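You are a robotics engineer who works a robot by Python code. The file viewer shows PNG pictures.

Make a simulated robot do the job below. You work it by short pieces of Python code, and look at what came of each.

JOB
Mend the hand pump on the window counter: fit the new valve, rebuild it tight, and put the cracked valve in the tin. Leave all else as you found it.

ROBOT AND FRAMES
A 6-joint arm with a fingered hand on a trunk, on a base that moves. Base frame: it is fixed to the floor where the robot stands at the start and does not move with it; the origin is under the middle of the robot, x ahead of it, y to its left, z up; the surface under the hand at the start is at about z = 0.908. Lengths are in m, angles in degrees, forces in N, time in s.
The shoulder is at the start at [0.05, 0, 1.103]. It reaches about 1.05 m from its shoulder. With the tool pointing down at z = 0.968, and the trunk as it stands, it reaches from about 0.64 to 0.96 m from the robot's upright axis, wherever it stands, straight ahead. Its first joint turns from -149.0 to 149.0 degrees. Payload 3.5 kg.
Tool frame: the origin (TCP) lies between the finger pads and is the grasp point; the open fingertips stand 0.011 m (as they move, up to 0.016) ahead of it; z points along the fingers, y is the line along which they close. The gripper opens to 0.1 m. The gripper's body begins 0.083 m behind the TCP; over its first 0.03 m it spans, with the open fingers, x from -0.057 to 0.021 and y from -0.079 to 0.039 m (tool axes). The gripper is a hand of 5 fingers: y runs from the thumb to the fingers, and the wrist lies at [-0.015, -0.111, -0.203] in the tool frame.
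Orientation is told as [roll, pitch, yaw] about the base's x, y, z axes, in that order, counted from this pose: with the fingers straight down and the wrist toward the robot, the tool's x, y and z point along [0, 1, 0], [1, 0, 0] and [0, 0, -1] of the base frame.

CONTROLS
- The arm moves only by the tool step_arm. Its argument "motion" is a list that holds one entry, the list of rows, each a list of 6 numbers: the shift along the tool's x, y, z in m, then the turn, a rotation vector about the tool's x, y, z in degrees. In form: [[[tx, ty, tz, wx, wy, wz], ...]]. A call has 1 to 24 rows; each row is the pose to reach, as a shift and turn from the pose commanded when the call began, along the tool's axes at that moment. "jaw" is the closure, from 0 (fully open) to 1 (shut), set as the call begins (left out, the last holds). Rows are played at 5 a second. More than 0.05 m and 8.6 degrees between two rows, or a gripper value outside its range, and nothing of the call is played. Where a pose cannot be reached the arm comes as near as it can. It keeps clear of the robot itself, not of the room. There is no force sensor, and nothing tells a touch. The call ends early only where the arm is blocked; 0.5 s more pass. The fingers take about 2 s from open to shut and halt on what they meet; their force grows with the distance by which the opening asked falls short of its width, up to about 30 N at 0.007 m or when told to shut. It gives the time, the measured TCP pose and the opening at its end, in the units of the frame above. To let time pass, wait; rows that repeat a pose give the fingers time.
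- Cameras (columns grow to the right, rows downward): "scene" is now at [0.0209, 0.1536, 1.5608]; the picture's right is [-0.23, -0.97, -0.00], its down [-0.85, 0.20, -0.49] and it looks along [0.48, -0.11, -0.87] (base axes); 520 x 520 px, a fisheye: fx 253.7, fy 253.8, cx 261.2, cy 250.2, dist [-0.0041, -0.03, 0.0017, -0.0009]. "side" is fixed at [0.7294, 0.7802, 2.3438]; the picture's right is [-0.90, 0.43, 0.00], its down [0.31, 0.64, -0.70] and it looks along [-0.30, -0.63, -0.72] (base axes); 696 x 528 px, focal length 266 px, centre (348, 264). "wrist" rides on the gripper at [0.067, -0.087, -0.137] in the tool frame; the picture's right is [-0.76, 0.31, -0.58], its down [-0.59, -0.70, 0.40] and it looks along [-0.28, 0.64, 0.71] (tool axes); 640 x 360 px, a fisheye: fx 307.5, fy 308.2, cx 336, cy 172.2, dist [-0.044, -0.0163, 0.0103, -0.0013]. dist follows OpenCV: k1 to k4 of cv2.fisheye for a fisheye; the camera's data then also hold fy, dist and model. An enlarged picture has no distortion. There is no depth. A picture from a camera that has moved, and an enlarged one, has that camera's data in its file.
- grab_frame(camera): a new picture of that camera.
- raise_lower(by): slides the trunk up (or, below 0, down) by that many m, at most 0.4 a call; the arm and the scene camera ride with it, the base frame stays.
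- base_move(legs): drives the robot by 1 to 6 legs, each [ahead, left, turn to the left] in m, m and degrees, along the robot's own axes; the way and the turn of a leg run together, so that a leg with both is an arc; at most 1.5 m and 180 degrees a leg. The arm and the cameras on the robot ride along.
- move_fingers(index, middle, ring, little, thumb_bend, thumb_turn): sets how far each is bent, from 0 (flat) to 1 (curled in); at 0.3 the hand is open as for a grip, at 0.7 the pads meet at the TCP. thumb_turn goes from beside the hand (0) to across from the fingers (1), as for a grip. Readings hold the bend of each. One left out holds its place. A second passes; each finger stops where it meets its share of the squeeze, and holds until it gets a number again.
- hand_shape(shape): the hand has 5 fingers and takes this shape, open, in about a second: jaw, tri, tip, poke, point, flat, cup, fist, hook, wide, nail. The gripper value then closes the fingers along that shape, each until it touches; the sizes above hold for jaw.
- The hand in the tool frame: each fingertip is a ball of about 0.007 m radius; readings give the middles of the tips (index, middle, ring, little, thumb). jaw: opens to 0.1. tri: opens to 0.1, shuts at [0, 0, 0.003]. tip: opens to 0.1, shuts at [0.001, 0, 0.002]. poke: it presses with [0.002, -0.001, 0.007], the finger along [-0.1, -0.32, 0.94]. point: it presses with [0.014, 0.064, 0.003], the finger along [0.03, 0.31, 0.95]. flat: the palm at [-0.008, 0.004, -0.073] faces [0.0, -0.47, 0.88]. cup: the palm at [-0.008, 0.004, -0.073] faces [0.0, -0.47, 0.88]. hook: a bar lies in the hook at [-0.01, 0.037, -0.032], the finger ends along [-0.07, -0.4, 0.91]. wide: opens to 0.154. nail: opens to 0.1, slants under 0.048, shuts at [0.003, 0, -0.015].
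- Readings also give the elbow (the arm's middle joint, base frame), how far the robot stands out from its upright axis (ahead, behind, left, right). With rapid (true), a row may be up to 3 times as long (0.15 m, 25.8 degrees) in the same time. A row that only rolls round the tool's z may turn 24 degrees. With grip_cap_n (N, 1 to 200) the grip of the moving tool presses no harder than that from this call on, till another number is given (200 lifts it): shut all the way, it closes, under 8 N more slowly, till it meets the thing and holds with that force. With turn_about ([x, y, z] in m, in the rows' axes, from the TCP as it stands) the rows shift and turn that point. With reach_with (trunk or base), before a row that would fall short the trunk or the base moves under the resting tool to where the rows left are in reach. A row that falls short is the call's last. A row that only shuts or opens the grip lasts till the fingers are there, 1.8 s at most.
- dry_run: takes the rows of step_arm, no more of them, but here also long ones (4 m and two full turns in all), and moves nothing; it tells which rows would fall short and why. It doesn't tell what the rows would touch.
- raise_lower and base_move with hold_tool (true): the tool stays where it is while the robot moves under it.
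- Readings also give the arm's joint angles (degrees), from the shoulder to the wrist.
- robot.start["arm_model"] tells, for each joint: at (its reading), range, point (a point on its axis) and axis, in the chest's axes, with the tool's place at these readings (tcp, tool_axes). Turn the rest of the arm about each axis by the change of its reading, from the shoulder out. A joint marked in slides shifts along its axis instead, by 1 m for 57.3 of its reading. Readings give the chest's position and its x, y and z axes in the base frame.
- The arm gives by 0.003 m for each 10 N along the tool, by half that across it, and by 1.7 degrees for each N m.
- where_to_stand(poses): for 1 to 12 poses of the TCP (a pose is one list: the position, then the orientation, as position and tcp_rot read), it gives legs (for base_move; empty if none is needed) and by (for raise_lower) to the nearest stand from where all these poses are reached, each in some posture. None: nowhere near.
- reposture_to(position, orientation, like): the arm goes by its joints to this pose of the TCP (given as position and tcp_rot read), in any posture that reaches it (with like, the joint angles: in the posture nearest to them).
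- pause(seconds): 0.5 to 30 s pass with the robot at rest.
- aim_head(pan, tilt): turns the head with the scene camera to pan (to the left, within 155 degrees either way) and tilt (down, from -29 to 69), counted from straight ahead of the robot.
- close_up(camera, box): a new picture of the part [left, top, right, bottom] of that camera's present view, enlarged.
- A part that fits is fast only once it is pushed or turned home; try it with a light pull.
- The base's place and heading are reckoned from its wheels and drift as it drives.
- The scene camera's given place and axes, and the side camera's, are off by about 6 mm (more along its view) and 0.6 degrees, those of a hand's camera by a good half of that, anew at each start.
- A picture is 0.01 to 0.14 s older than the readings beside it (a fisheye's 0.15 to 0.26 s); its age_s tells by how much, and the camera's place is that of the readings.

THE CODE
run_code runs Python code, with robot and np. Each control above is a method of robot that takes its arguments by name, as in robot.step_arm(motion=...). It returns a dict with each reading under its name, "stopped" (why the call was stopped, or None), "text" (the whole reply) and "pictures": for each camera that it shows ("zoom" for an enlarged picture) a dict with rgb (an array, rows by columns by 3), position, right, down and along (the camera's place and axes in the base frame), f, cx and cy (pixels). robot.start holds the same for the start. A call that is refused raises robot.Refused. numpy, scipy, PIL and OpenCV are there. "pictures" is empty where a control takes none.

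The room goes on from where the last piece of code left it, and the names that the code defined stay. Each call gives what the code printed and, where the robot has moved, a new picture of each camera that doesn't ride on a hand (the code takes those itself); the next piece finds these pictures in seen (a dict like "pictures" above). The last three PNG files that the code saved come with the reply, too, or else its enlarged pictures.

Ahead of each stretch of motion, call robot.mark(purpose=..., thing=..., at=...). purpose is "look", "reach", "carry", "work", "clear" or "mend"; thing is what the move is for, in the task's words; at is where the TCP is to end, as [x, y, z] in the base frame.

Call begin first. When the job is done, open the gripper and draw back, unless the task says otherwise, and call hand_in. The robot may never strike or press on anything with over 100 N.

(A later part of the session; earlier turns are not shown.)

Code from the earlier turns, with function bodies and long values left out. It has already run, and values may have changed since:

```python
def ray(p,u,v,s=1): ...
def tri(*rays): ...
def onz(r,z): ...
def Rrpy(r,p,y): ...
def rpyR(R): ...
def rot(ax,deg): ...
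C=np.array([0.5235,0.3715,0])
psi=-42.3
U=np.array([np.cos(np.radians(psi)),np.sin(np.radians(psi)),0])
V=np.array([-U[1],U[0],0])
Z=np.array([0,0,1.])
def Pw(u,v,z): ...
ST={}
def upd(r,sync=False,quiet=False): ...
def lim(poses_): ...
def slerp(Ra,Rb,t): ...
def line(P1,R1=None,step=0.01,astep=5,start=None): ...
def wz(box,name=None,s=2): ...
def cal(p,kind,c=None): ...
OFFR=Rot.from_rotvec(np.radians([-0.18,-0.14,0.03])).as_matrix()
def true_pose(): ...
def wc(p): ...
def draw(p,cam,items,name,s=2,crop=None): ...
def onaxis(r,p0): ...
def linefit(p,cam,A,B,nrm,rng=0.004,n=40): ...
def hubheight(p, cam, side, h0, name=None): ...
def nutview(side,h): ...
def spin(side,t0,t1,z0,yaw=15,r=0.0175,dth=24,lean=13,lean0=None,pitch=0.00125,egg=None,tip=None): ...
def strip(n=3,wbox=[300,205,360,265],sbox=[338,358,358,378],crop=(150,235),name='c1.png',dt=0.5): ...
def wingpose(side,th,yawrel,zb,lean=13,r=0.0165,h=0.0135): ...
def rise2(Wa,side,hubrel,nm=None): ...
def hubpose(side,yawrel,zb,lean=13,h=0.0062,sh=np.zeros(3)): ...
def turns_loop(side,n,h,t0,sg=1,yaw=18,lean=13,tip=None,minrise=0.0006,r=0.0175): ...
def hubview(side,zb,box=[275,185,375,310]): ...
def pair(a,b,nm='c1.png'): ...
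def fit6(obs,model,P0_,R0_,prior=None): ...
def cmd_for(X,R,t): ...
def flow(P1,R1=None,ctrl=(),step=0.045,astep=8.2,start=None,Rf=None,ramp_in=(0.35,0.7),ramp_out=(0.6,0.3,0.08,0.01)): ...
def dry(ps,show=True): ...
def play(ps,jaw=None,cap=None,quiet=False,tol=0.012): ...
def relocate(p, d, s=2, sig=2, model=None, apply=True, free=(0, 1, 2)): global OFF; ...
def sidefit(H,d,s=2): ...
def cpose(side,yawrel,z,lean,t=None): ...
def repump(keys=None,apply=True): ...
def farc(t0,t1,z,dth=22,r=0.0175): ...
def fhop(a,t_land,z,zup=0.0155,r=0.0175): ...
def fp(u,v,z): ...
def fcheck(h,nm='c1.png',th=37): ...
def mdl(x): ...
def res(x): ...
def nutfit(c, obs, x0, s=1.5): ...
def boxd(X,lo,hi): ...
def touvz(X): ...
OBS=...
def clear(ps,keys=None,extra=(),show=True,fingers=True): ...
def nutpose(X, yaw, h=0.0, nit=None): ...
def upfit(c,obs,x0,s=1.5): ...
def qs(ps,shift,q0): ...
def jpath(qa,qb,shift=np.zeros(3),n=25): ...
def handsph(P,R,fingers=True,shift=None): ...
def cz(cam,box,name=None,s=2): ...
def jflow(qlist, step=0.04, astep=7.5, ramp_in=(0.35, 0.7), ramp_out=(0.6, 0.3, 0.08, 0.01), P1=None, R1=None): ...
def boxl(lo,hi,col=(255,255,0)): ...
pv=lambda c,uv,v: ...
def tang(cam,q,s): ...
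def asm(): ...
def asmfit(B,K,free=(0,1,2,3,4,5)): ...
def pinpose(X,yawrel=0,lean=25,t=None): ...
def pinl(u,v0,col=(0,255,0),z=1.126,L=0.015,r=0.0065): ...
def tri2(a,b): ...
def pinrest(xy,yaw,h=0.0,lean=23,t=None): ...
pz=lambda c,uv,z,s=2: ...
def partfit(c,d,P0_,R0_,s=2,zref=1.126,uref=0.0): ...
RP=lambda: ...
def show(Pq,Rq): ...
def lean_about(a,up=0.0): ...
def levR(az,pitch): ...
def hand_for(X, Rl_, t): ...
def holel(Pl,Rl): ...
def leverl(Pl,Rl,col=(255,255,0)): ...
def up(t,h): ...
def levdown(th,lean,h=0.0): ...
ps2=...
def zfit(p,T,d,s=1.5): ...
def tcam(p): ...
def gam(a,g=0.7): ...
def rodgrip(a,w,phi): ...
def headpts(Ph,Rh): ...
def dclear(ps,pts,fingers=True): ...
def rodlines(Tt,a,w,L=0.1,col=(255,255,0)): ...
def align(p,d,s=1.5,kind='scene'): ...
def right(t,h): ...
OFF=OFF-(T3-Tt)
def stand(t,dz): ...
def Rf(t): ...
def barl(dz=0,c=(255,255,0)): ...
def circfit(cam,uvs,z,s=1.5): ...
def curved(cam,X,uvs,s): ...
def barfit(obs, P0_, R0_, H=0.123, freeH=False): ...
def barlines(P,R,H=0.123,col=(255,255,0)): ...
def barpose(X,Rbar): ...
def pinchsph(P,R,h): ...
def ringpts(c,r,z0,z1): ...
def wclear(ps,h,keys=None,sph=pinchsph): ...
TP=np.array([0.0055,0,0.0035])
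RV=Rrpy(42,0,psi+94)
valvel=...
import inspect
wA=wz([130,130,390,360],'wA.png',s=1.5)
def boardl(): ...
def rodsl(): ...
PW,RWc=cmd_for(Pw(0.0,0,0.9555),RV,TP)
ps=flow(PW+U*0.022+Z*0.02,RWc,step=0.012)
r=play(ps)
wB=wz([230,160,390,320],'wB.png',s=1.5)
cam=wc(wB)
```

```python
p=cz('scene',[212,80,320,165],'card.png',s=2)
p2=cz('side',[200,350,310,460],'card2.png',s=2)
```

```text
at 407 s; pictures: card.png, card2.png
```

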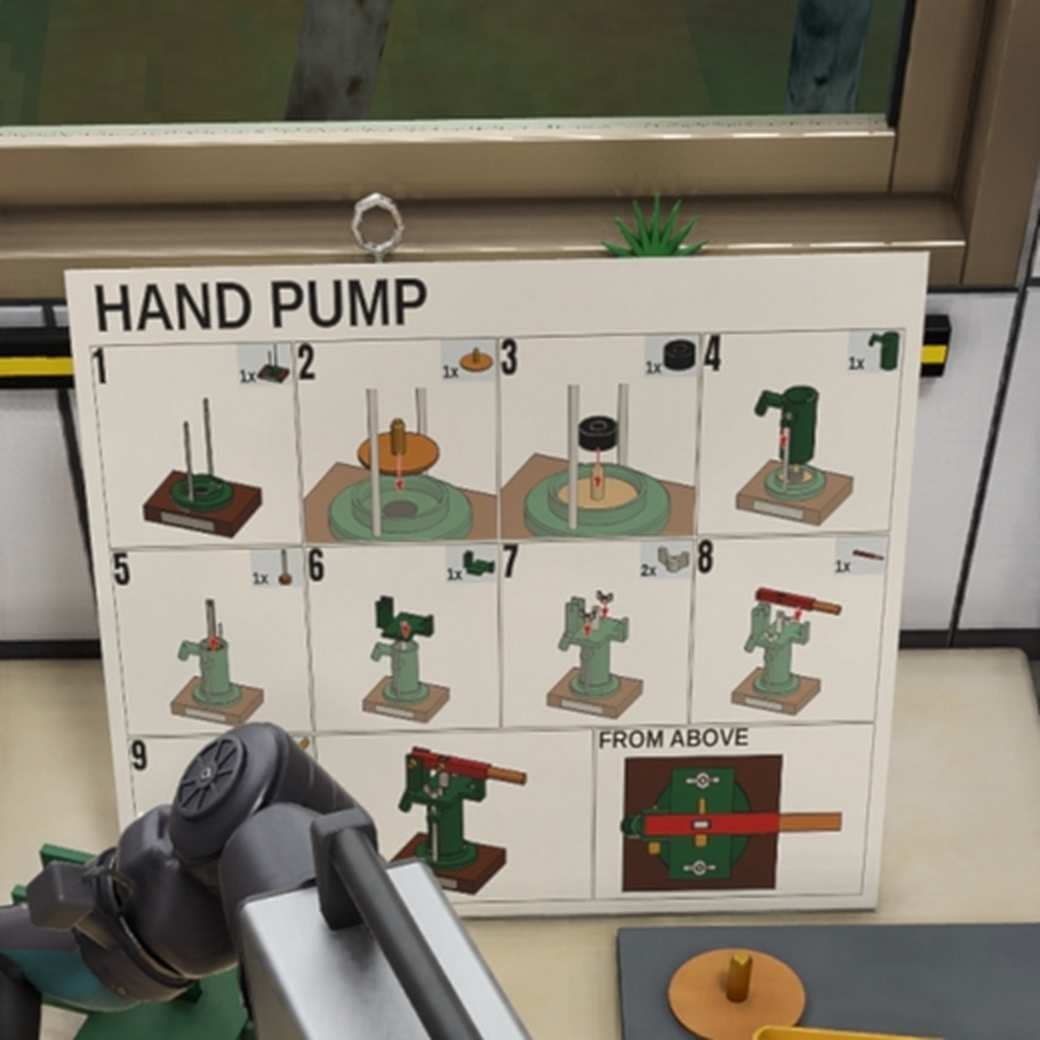

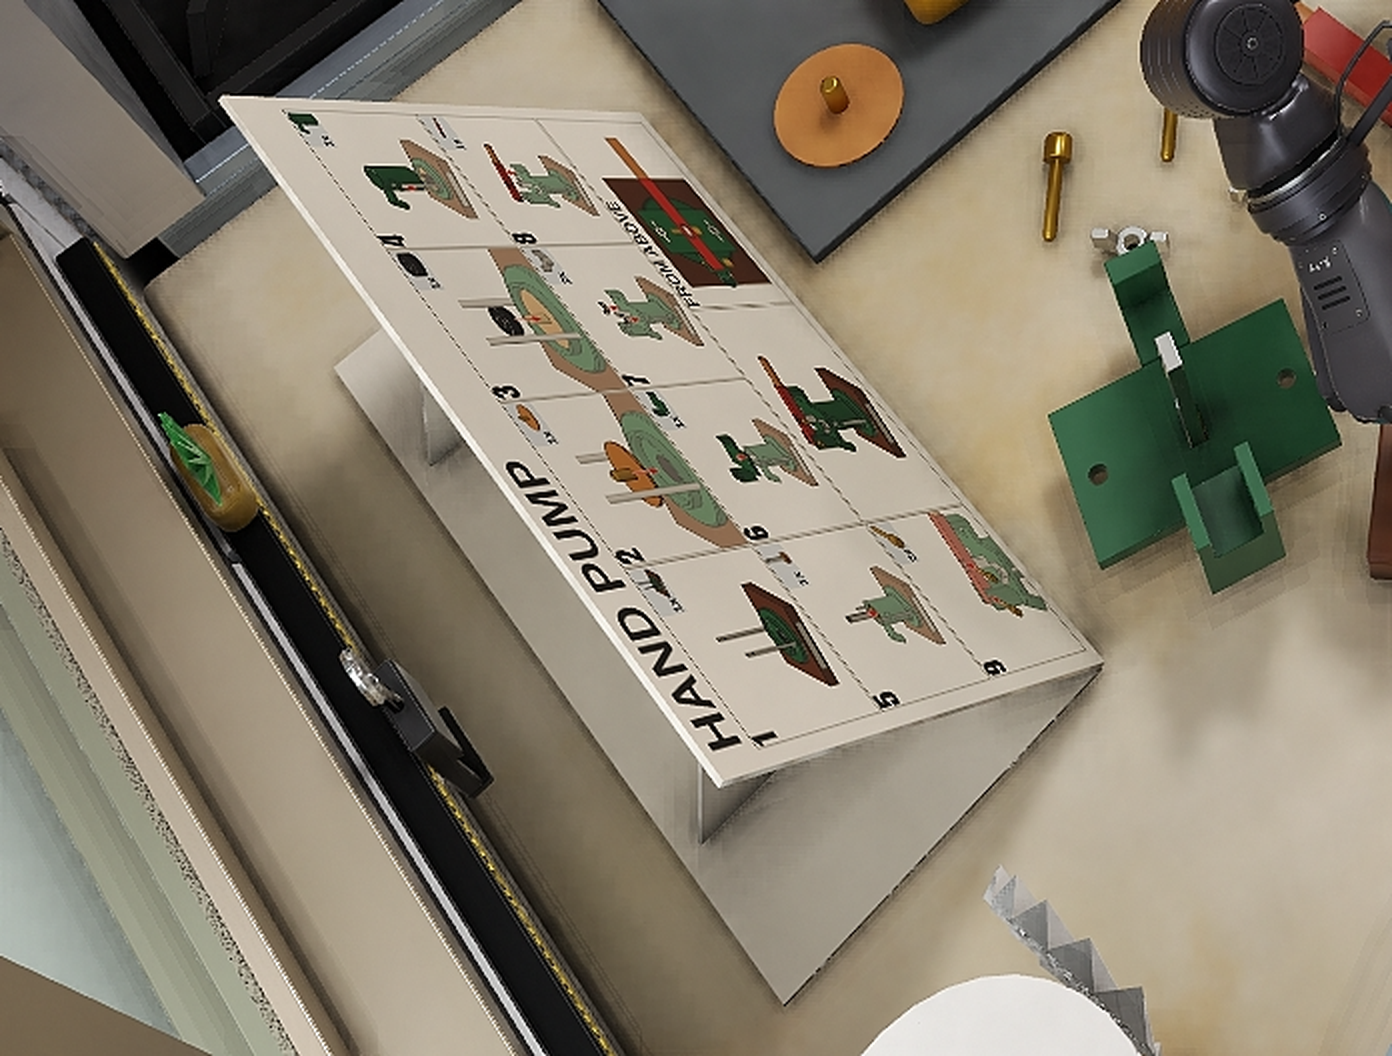

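```python
WC=Pw(0.002,-0.0002,0.9558)
PW,RWc=cmd_for(WC,RV,TP)
PW=PW+np.array([0.0005,0.0002,0.0008])  # servo sag seen on the last move
ps=flow(PW,RWc,ctrl=[PW+U*0.005+Z*0.011],step=0.008)
r=play(ps)
P,R=true_pose()
for t in r['fingertips'][::4]: print(touvz(P+R@np.array(t)))
wC=wz([230,160,390,320],'wC.png',s=1.5); wC['T']=true_pose()
```

```text
t 408.7 stop None pos [0.5365 0.3323 0.9542] rpy [42.0, 0.1, 65.7] gap 0.0448 err mm [-1.  -0.7 -0.4] deg [-0.09  0.04  0.25] q [ -6.8  80.7   0.   13.   54.1 -65.1 -26.8] chest z 1.209
[[0.0001 0.0307 0.9572]]
[[ 0.0046 -0.0292  0.9577]]
at 409 s; pictures: scene, side, wC.png
```

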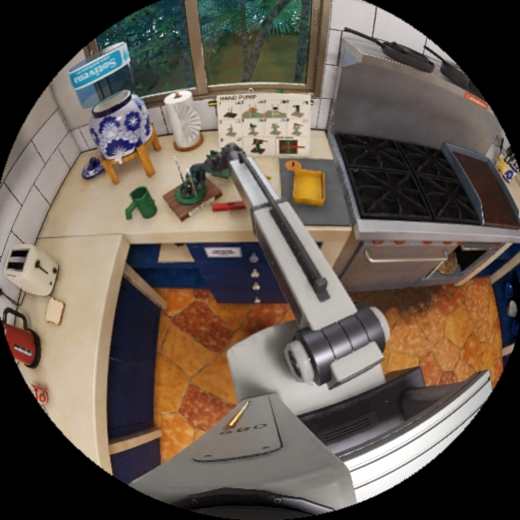

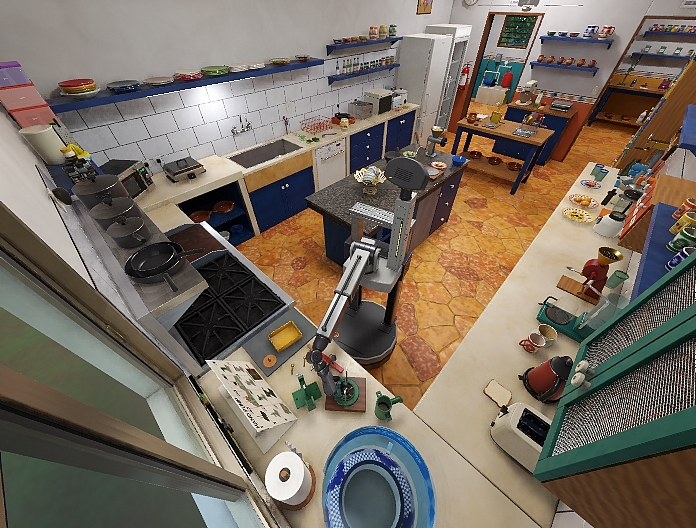

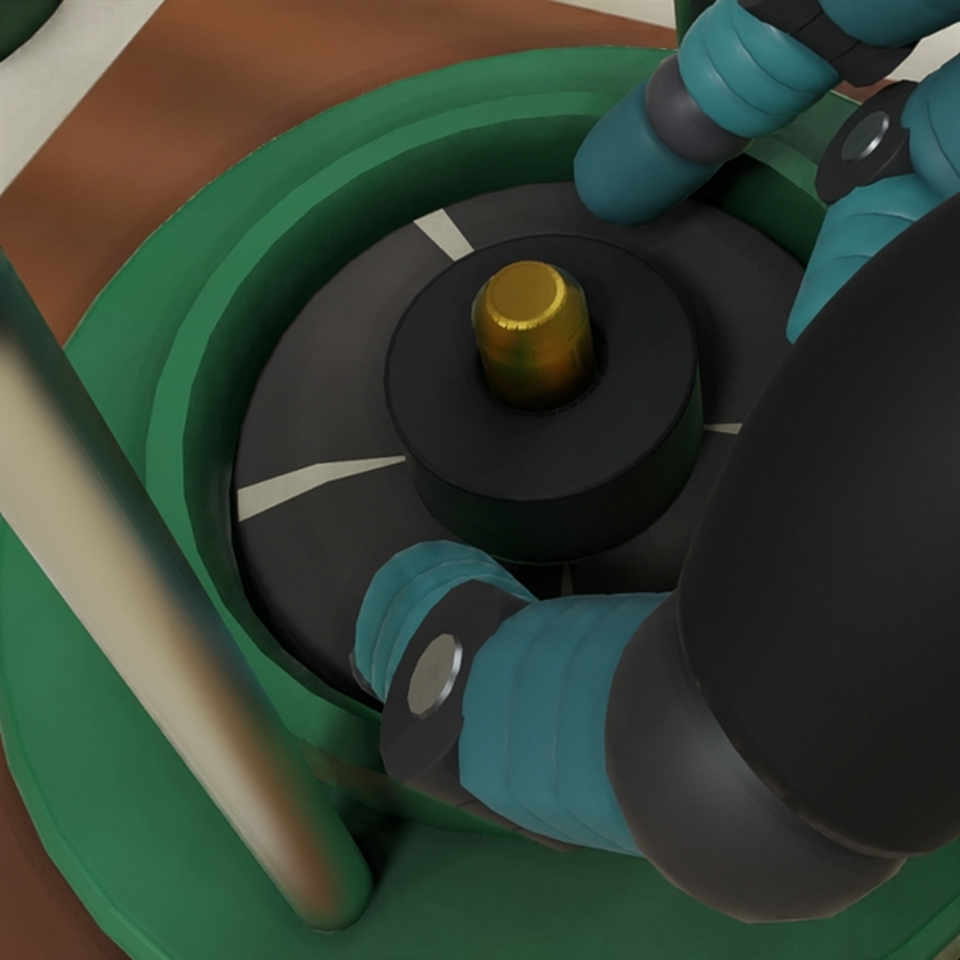

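```python
def cfit(cam,pts,z,s=1.5):
    X=np.array([onz(ray(cam,u,v,s),z) for u,v in pts])
    A=np.c_[2*X[:,0],2*X[:,1],np.ones(len(X))]; b=(X[:,:2]**2).sum(1)
    s_=np.linalg.lstsq(A,b,rcond=None)[0]; rr=np.sqrt(s_[2]+s_[0]**2+s_[1]**2)
    return np.array([s_[0],s_[1],z]),rr
cam=wc(wC)
pts=[(386,375),(410,300),(470,253),(560,234),(640,254),(690,310),(697,365),(665,438),(600,488),(535,500),(460,482),(405,435)]
for z in (0.959,0.961,0.963):
    c,rr=cfit(cam,pts,z); print(touvz(c),rr)
pts=[(420,500),(470,542),(530,563),(590,559),(650,526),(690,470)]
for z in (0.945,0.947,0.949):
    c,rr=cfit(cam,pts,z); print('bot',touvz(c),rr)
# triangulate stem top over the three pictures
X,e=tri(ray(wc(wB),388,343,1.5),ray(wc(wC),526,292,1.5)); print(touvz(X),e)
X,e=tri(ray(wc(wA),582,322,1.5),ray(wc(wC),526,292,1.5)); print(touvz(X),e)
draw(wC,cam,valvel(Pw(0.002,0,0))+rodsl(),'o2.png',s=1.5)
```

```text
[[0.0015 0.0013 0.959 ]] 0.01722188217598867
[[0.0023 0.0001 0.961 ]] 0.01698997915294848
[[ 0.0031 -0.001   0.963 ]] 0.01675807612991672
bot [[0.0014 0.0009 0.945 ]] 0.017033852929140666
bot [[ 0.0021 -0.0001  0.947 ]] 0.01682423980278321
bot [[ 0.0028 -0.0012  0.949 ]] 0.016614626676427595
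[[ 0.0045 -0.0034  0.9787]] [0.0, 0.0]
[[ 0.0034 -0.0018  0.9769]] [0.0005, 0.0005]
at 409 s; pictures: o2.png
```

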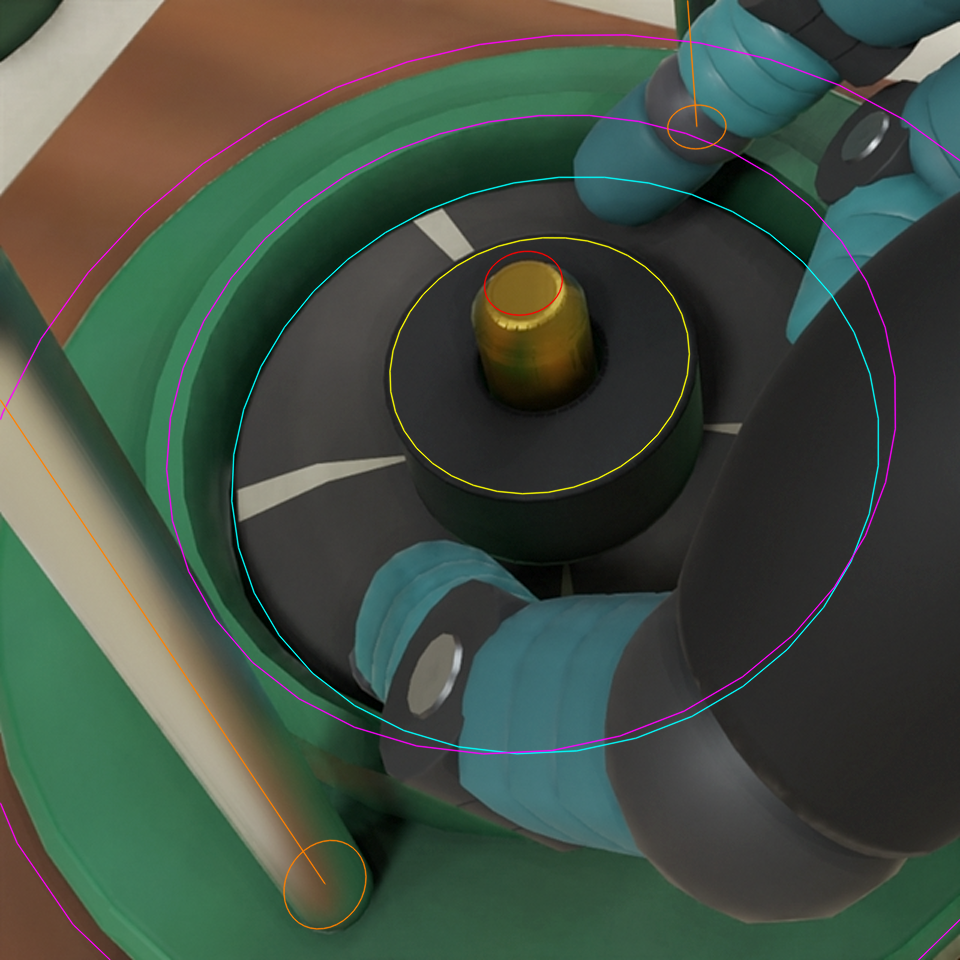

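```python
r=robot.move_fingers(index=0.598,thumb_bend=0.612); upd(r)
print(r['bend'],r['fingertips'])
wD=wz([230,160,390,320],'wD.png',s=1.5); wD['T']=true_pose()
c,rr=None,None
```

```text
t 410.0 stop None pos [0.536  0.3326 0.9543] rpy [42.0, 0.1, 65.7] gap 0.0283 err mm [-1.5 -0.4 -0.3] deg [-0.09  0.04  0.25] q [ -6.8  80.7   0.   13.   54.1 -65.1 -26.7] chest z 1.209
[0.57, 0.92, 0.94, 0.97, 0.58, 0.99] [[0.0061, 0.0237, 0.004], [-0.0088, -0.0192, -0.0304], [-0.0248, -0.0218, -0.0404], [-0.0323, -0.0197, -0.0483], [0.0049, -0.0186, 0.0014]]
at 410 s; pictures: scene, side, wD.png
```

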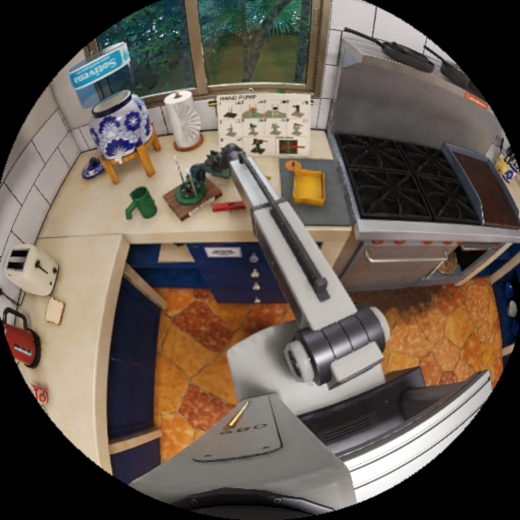

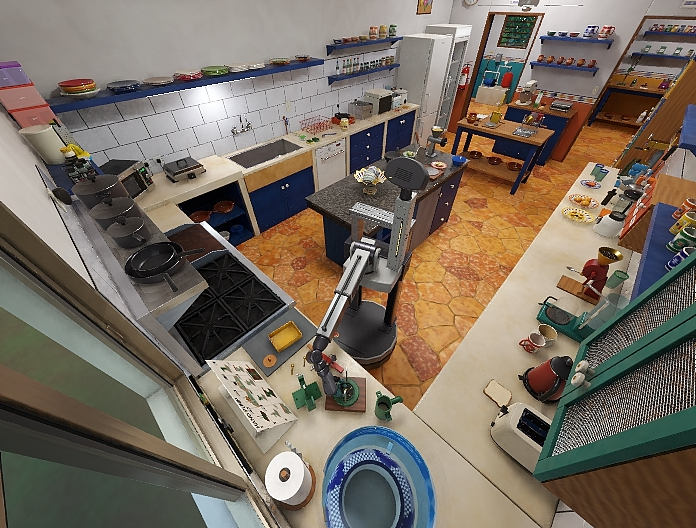

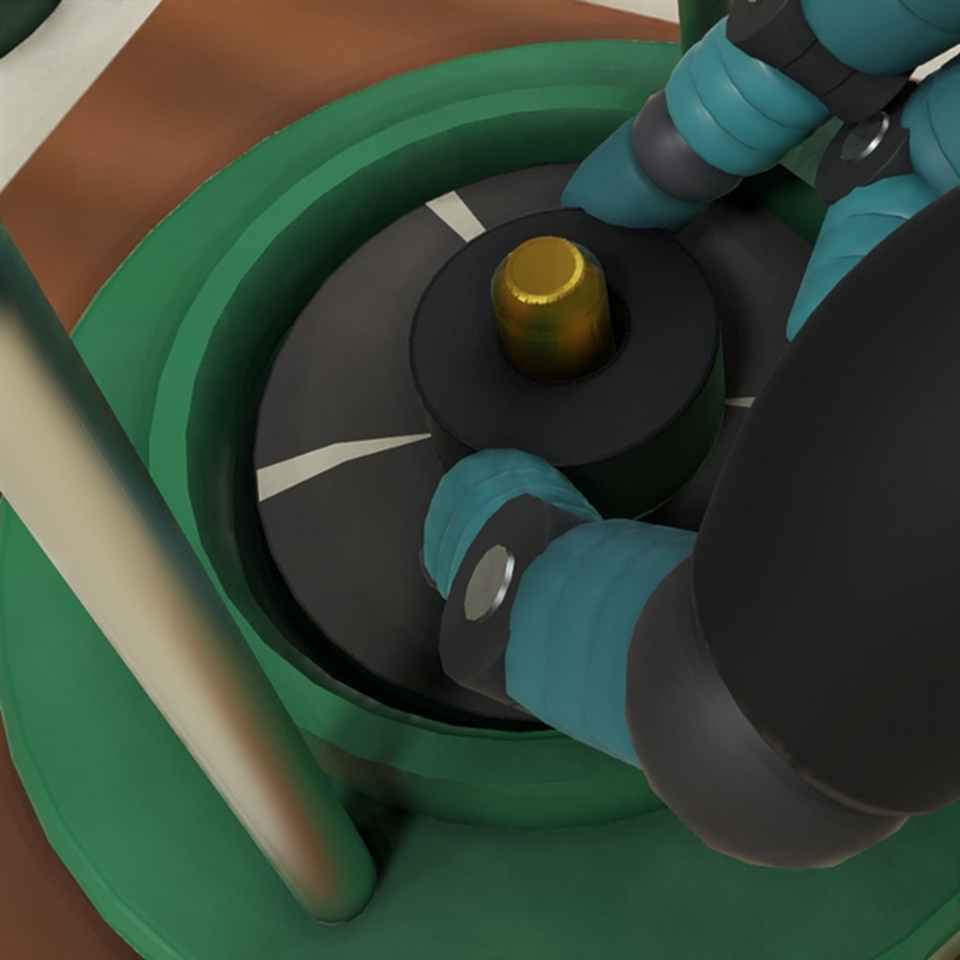

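```python
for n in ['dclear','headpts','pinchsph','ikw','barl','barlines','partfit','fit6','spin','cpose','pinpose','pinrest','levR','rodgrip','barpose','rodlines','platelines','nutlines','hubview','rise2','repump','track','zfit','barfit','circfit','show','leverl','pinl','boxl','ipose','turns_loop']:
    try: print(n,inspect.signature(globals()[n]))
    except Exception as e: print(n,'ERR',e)
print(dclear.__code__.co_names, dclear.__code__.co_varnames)
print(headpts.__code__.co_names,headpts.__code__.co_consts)
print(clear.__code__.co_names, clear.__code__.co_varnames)
print(OBS.keys(), {k:np.shape(v) for k,v in OBS.items()})
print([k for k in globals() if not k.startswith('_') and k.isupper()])
```

```text
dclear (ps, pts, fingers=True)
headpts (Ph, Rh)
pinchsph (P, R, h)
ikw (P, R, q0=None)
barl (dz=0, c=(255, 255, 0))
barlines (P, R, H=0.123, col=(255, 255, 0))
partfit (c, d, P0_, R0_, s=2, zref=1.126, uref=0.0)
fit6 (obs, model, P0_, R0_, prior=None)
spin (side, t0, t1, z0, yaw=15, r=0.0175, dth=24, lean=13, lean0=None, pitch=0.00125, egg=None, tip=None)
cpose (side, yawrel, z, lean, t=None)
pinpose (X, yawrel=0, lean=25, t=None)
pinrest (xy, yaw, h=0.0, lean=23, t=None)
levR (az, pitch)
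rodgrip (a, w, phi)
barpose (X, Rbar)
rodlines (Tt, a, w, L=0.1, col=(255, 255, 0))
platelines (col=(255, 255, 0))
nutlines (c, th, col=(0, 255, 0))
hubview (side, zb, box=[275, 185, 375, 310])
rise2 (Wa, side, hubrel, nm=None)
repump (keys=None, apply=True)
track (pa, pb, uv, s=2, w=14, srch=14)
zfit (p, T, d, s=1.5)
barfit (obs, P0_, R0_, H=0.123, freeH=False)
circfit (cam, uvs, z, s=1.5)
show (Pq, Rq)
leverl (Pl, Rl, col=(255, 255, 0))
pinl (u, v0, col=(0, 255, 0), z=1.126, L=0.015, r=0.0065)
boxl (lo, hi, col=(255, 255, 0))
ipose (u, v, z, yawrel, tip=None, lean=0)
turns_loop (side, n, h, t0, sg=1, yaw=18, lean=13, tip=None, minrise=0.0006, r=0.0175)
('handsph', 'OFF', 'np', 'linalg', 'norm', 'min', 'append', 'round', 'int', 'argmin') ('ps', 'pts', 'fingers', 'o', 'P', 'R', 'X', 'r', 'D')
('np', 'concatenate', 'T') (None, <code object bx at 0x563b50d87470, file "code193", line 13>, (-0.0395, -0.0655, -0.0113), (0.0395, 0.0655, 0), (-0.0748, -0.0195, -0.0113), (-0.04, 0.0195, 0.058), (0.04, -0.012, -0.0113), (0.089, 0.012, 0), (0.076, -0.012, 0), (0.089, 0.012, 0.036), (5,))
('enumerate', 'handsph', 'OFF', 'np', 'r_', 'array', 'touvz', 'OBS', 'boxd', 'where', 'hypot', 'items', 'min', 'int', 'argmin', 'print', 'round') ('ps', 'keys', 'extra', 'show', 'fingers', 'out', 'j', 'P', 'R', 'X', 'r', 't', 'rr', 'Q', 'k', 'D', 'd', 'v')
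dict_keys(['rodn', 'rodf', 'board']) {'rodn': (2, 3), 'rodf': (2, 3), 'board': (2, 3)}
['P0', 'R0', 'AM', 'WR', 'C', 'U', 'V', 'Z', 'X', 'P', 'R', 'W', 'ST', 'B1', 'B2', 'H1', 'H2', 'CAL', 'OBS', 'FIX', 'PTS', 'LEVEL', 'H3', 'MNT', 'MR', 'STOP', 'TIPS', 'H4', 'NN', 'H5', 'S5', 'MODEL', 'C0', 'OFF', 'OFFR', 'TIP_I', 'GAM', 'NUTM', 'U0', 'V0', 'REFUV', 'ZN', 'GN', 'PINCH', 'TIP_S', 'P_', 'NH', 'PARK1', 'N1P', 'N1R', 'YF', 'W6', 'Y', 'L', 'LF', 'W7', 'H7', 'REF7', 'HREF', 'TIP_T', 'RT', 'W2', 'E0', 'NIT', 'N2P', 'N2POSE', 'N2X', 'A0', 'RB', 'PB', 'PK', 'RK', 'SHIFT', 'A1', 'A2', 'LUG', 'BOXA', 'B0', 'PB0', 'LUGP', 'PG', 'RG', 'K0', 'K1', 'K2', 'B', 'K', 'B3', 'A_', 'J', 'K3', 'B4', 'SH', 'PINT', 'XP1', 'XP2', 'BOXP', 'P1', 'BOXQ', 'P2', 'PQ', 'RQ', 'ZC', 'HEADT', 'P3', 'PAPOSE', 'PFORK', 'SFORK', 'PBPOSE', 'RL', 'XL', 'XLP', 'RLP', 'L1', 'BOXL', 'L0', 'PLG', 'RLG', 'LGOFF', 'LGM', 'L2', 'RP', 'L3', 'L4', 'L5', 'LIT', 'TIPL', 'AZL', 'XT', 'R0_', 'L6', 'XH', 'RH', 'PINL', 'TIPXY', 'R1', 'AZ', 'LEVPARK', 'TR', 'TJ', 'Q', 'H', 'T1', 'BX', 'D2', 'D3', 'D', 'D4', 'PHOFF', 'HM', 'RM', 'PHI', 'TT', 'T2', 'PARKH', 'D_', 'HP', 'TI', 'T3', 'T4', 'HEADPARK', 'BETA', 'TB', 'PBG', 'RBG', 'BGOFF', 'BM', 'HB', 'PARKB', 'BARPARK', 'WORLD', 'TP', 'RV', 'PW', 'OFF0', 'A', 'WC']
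at 410 s; pictures: none, as the robot has not moved
```

```python
Rh_park=rot(Z,-88) if rot.__code__.co_argcount==2 else None
print(np.round(Rh_park,3))
HPTS=headpts(np.array([0.715,0.268,0.9415]),Rh_park)
HPTS=np.r_[HPTS,np.array([[0.715+dx,0.268+dy,z] for z in np.arange(0.94,1.047,0.005) for dx,dy in[(0.004,0.009),(-0.004,0.009),(0.004,-0.009),(-0.004,-0.009)]])]
s1=cz('side',[280,350,380,430],'s1.png',s=1.5)
def dots(pts,col): return [(np.array([x]),col) for x in pts]
draw(s1,cal(s1,'side'),dots(HPTS[::7],(255,255,0)),'o1.png',s=1.5)
P,R=true_pose(); ft=np.array(ST['r']['fingertips'])
TW=(ft[0]+ft[4])/2; print(TW, touvz(P+R@TW))
XW0=P+R@TW
def RVy(b,lean=42): return Rrpy(lean,0,psi+b)
PARKW=Pw(0.075,-0.055,XW0[2]-0.947+0.930)
P1,R1=cmd_for(PARKW,RVy(63),TW)
Pa,_=cmd_for(XW0+Z*0.034-U*0.001-V*0.0015,RV,TW)
Pb,_=cmd_for(Pw(0.05,-0.008,XW0[2]+0.036),RVy(80),TW)
Pc,_=cmd_for(PARKW+Z*0.03,RVy(63),TW)
ps1=flow(Pa,RWc,step=0.008)
ps2=flow(P1,R1,ctrl=[Pb,Pc],step=0.02,start=ps1[-1],Rf=lambda s:min(1,max(0,(s-0.15)/0.6)))
print(len(ps1),len(ps2))
clear(ps1+ps2)
print(dclear(ps1+ps2,HPTS))
print(lim(ps1+ps2))
```

```text
[[ 0.035  0.999  0.   ]
 [-0.999  0.035  0.   ]
 [ 0.     0.     1.   ]]
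[0.0055 0.0026 0.0027] [[0.0027 0.0028 0.9572]]
Traceback (most recent call last):
  File "code240", line 18, in <module>
    ps2=flow(P1,R1,ctrl=[Pb,Pc],step=0.02,start=ps1[-1],Rf=lambda s:min(1,max(0,(s-0.15)/0.6)))
  File "code63", line 10, in flow
    s=np.r_[0,np.cumsum([max(np.linalg.norm(a[0]-b[0])/step,ang(a[1],b[1])/astep,1e-6) for a,b in zip(D,D[1:])])]
                                                            ~~~^^^^^^^^^^^
  File "code12", line 12, in ang
    def ang(Ra,Rb): return np.degrees(Rot.from_matrix(Rb@Ra.T).magnitude())
                                                         ^^^^
AttributeError: 'int' object has no attribute 'T'
at 410 s; pictures: s1.png, o1.png
```

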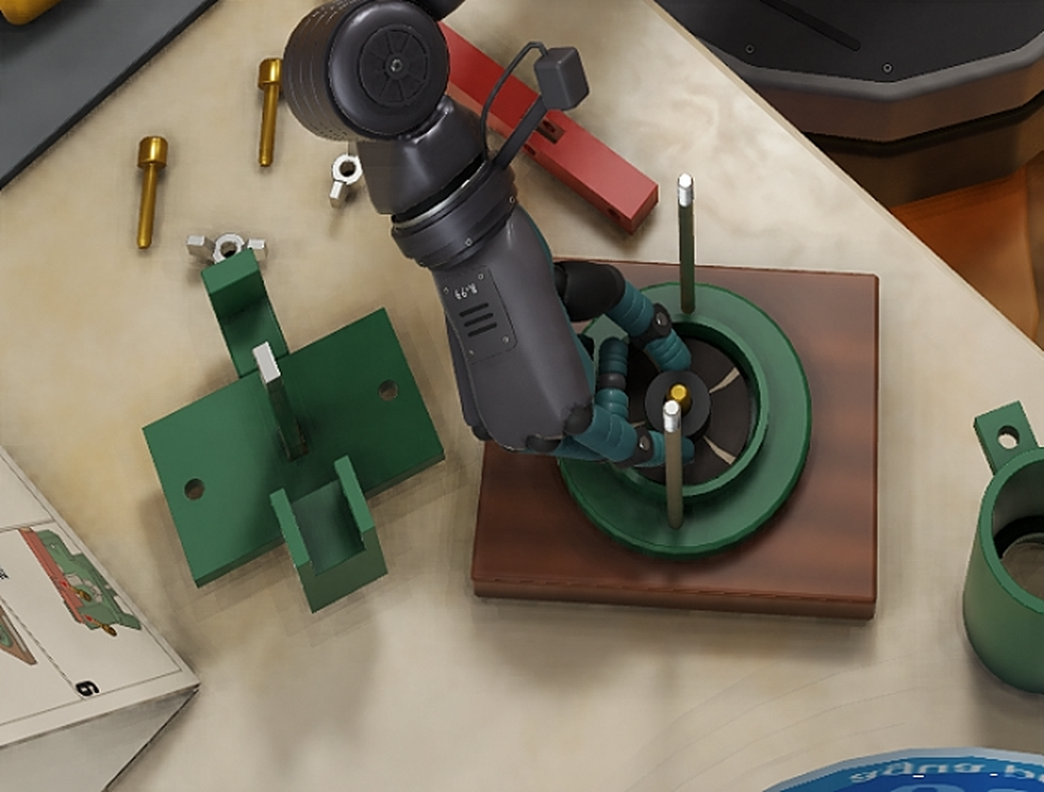

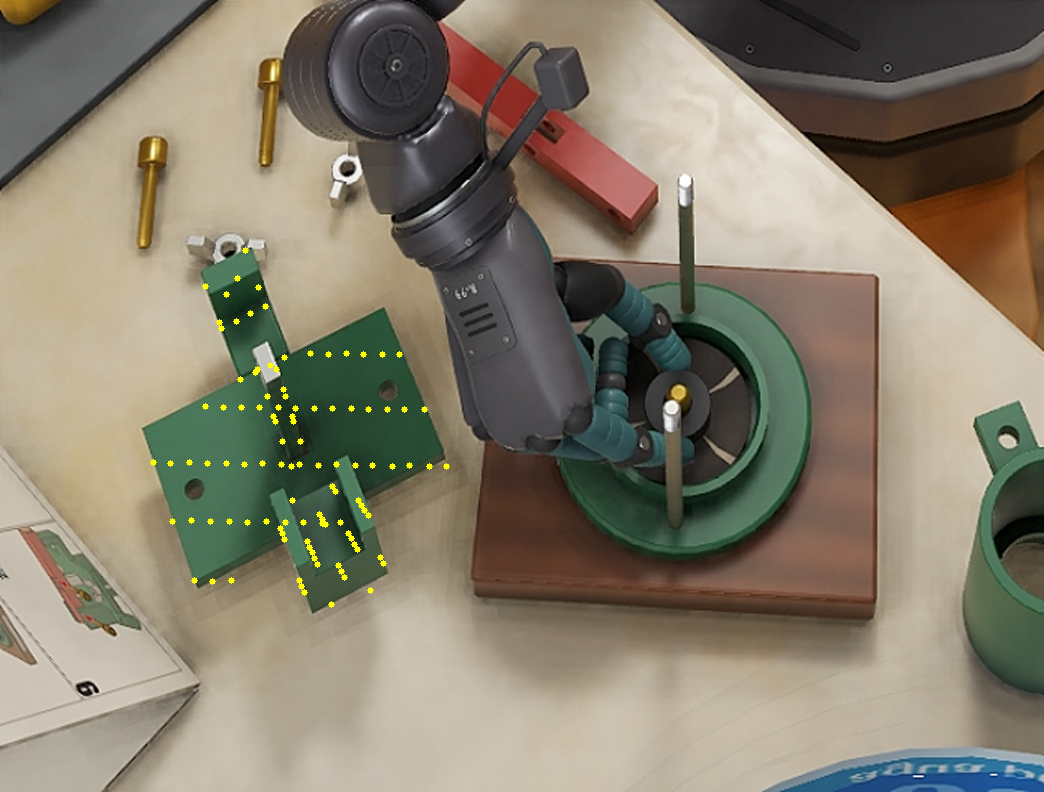

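```python
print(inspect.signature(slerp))
def sm(s,a=0,b=1):
    x=min(1,max(0,(s-a)/(b-a))); return x*x*(3-2*x)
ps2=flow(P1,R1,ctrl=[Pb,Pc],step=0.02,start=ps1[-1],Rf=lambda s:slerp(RWc,R1,sm(s,0.1,0.8)))
def tp(p,t): return touvz(p[0]+OFF+OFFR@p[1]@t)[0]
for p in ps1+ps2: print(np.round(tp(p,TW),4),np.round(rpyR(p[1]),1))
clear(ps1+ps2)
print(dclear(ps1+ps2,HPTS))
print(lim(ps1+ps2))
```

```text
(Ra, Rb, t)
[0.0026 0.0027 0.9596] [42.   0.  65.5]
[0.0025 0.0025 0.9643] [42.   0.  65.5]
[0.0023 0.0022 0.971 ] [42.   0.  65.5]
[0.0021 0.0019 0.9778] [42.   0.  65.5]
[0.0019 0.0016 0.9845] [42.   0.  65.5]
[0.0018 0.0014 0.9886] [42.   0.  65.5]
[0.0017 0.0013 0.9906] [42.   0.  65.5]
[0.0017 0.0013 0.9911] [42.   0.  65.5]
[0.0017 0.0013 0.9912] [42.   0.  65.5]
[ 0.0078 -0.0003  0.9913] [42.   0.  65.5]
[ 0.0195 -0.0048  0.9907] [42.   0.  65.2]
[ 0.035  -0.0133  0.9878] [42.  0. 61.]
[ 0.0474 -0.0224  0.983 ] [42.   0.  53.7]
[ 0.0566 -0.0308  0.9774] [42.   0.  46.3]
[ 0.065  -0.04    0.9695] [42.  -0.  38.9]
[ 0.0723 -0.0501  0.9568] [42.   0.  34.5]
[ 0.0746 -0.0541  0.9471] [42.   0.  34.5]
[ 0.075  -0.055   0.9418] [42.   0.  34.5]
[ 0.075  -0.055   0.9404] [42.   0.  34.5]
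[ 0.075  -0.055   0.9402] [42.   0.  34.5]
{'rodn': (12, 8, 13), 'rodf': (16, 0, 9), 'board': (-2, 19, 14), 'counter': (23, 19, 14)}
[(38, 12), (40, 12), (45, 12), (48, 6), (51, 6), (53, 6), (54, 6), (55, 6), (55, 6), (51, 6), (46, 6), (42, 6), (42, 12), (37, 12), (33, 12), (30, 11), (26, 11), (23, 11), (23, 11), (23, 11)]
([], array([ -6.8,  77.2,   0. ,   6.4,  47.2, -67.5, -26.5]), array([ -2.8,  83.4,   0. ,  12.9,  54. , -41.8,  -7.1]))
at 410 s; pictures: none, as the robot has not moved
```

```python
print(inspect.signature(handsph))
X,r_=handsph(np.zeros(3),np.eye(3))
for i,(x,rr) in enumerate(zip(X,r_)): print(i,np.round(x*1000,1),round(rr*1000,1))
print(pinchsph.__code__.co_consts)
```

```text
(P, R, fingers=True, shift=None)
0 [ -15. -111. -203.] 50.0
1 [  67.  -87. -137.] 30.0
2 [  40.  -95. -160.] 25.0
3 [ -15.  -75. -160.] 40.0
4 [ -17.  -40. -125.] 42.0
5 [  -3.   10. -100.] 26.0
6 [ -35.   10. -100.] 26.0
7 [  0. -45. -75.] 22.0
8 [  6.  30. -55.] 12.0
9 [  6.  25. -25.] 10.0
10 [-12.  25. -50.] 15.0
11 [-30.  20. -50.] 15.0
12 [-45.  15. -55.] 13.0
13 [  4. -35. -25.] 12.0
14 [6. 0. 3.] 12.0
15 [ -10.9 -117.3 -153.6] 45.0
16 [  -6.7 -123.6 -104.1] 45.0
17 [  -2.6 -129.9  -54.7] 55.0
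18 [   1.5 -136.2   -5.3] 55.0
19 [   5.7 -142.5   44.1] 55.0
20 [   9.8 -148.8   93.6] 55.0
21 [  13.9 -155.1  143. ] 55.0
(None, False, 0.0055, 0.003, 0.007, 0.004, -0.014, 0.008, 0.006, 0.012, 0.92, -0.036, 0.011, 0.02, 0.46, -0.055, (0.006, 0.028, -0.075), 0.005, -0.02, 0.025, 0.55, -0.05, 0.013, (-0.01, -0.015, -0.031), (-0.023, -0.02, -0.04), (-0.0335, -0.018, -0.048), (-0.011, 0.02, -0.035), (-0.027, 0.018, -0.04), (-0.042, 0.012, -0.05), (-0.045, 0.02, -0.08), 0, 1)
at 410 s; pictures: none, as the robot has not moved
```

```python
robot.mark(purpose='carry',thing='valve weight',at=[float(x) for x in P1])
r=play(ps1)
print(r['bend'],r['fingertips'][::4])
wE2=wz([230,160,390,320],'wE.png',s=1.5); wE2['T']=true_pose()
s1=cz('side',[320,370,365,410],'s1.png',s=1.5)
```

```text
t 412.0 stop None pos [0.5353 0.3326 0.988 ] rpy [42.0, 0.1, 65.7] gap 0.0281 err mm [-0.7  0.5 -0.6] deg [-0.09  0.04  0.25] q [ -6.9  83.4   0.   12.6  53.1 -66.6 -24.3] chest z 1.209
[0.57, 0.92, 0.94, 0.97, 0.59, 0.98] [[0.0067, 0.0225, 0.0044], [0.0057, -0.0194, 0.0023]]
at 412 s; pictures: scene, side, wE.png, s1.png
```

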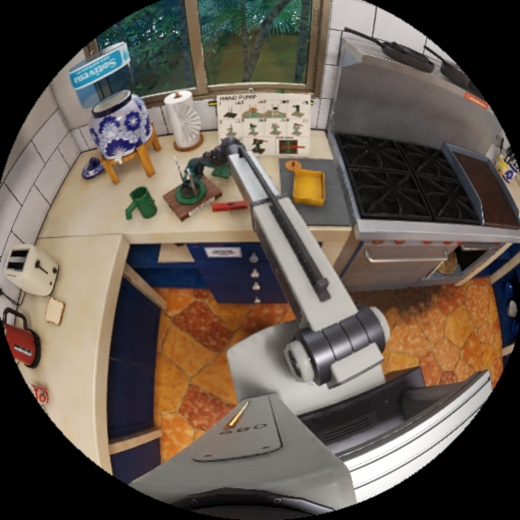

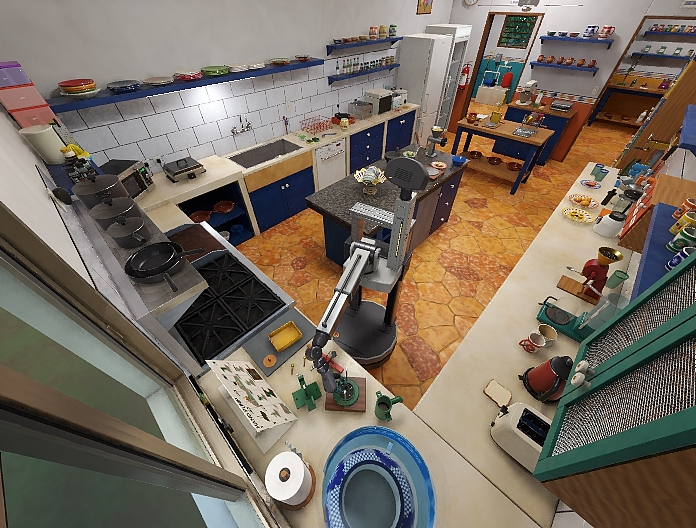

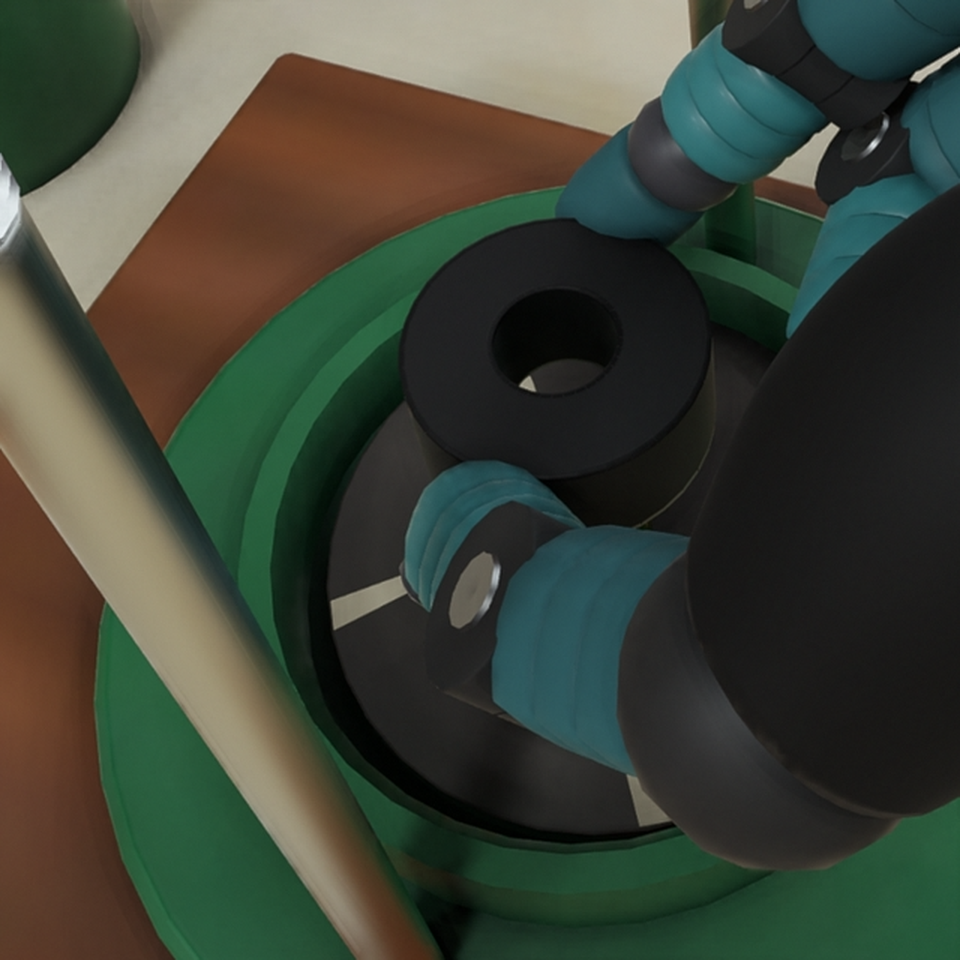

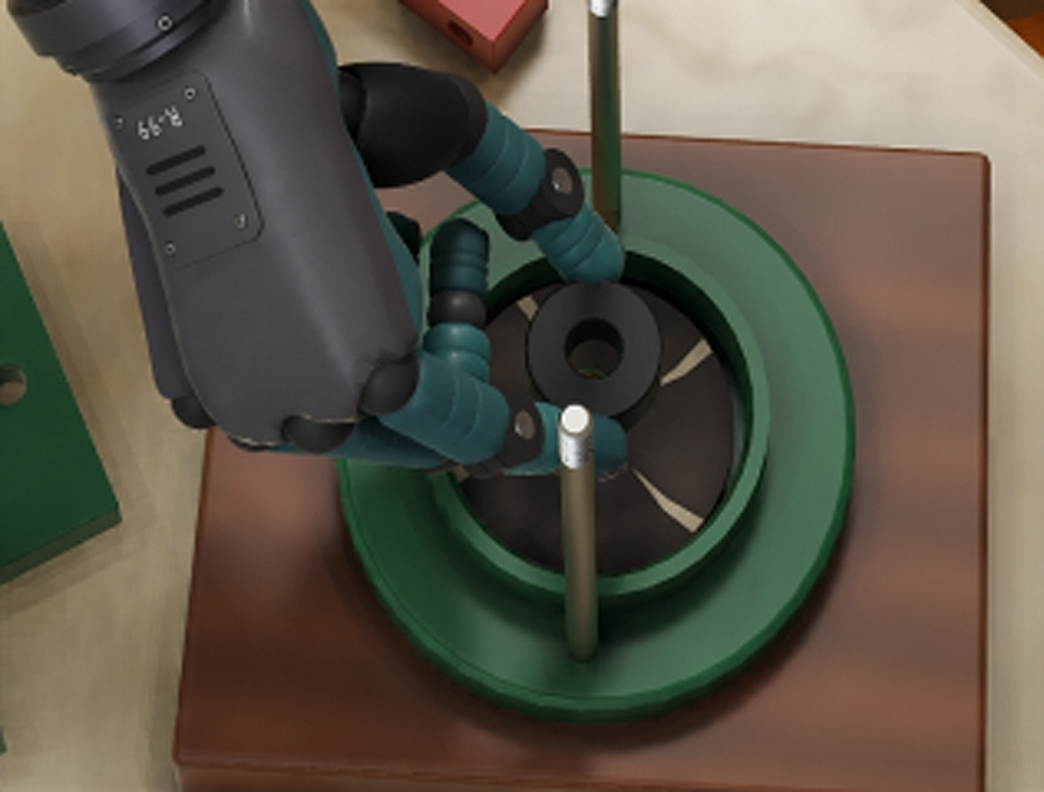

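```python
r=play(ps2)
print(r['bend'],r['fingertips'][::4])
wF=wz([230,160,390,320],'wF.png',s=1.5); wF['T']=true_pose()
s1=cz('side',[320,365,365,405],'s1.png',s=1.5)
P,R=true_pose(); print(touvz(P+R@TW))
```

```text
t 414.3 stop None pos [0.5713 0.2467 0.9379] rpy [41.9, 0.0, 34.5] gap 0.0281 err mm [0.9 0.6 0.3] deg [-0.08 -0.06  0.05] q [ -2.9  77.3   0.    6.5  48.6 -41.8  -9.2] chest z 1.2091
[0.57, 0.92, 0.94, 0.97, 0.59, 0.98] [[0.0067, 0.0225, 0.0044], [0.0057, -0.0194, 0.0023]]
[[ 0.075  -0.055   0.9402]]
at 414 s; pictures: scene, side, wF.png, s1.png
```

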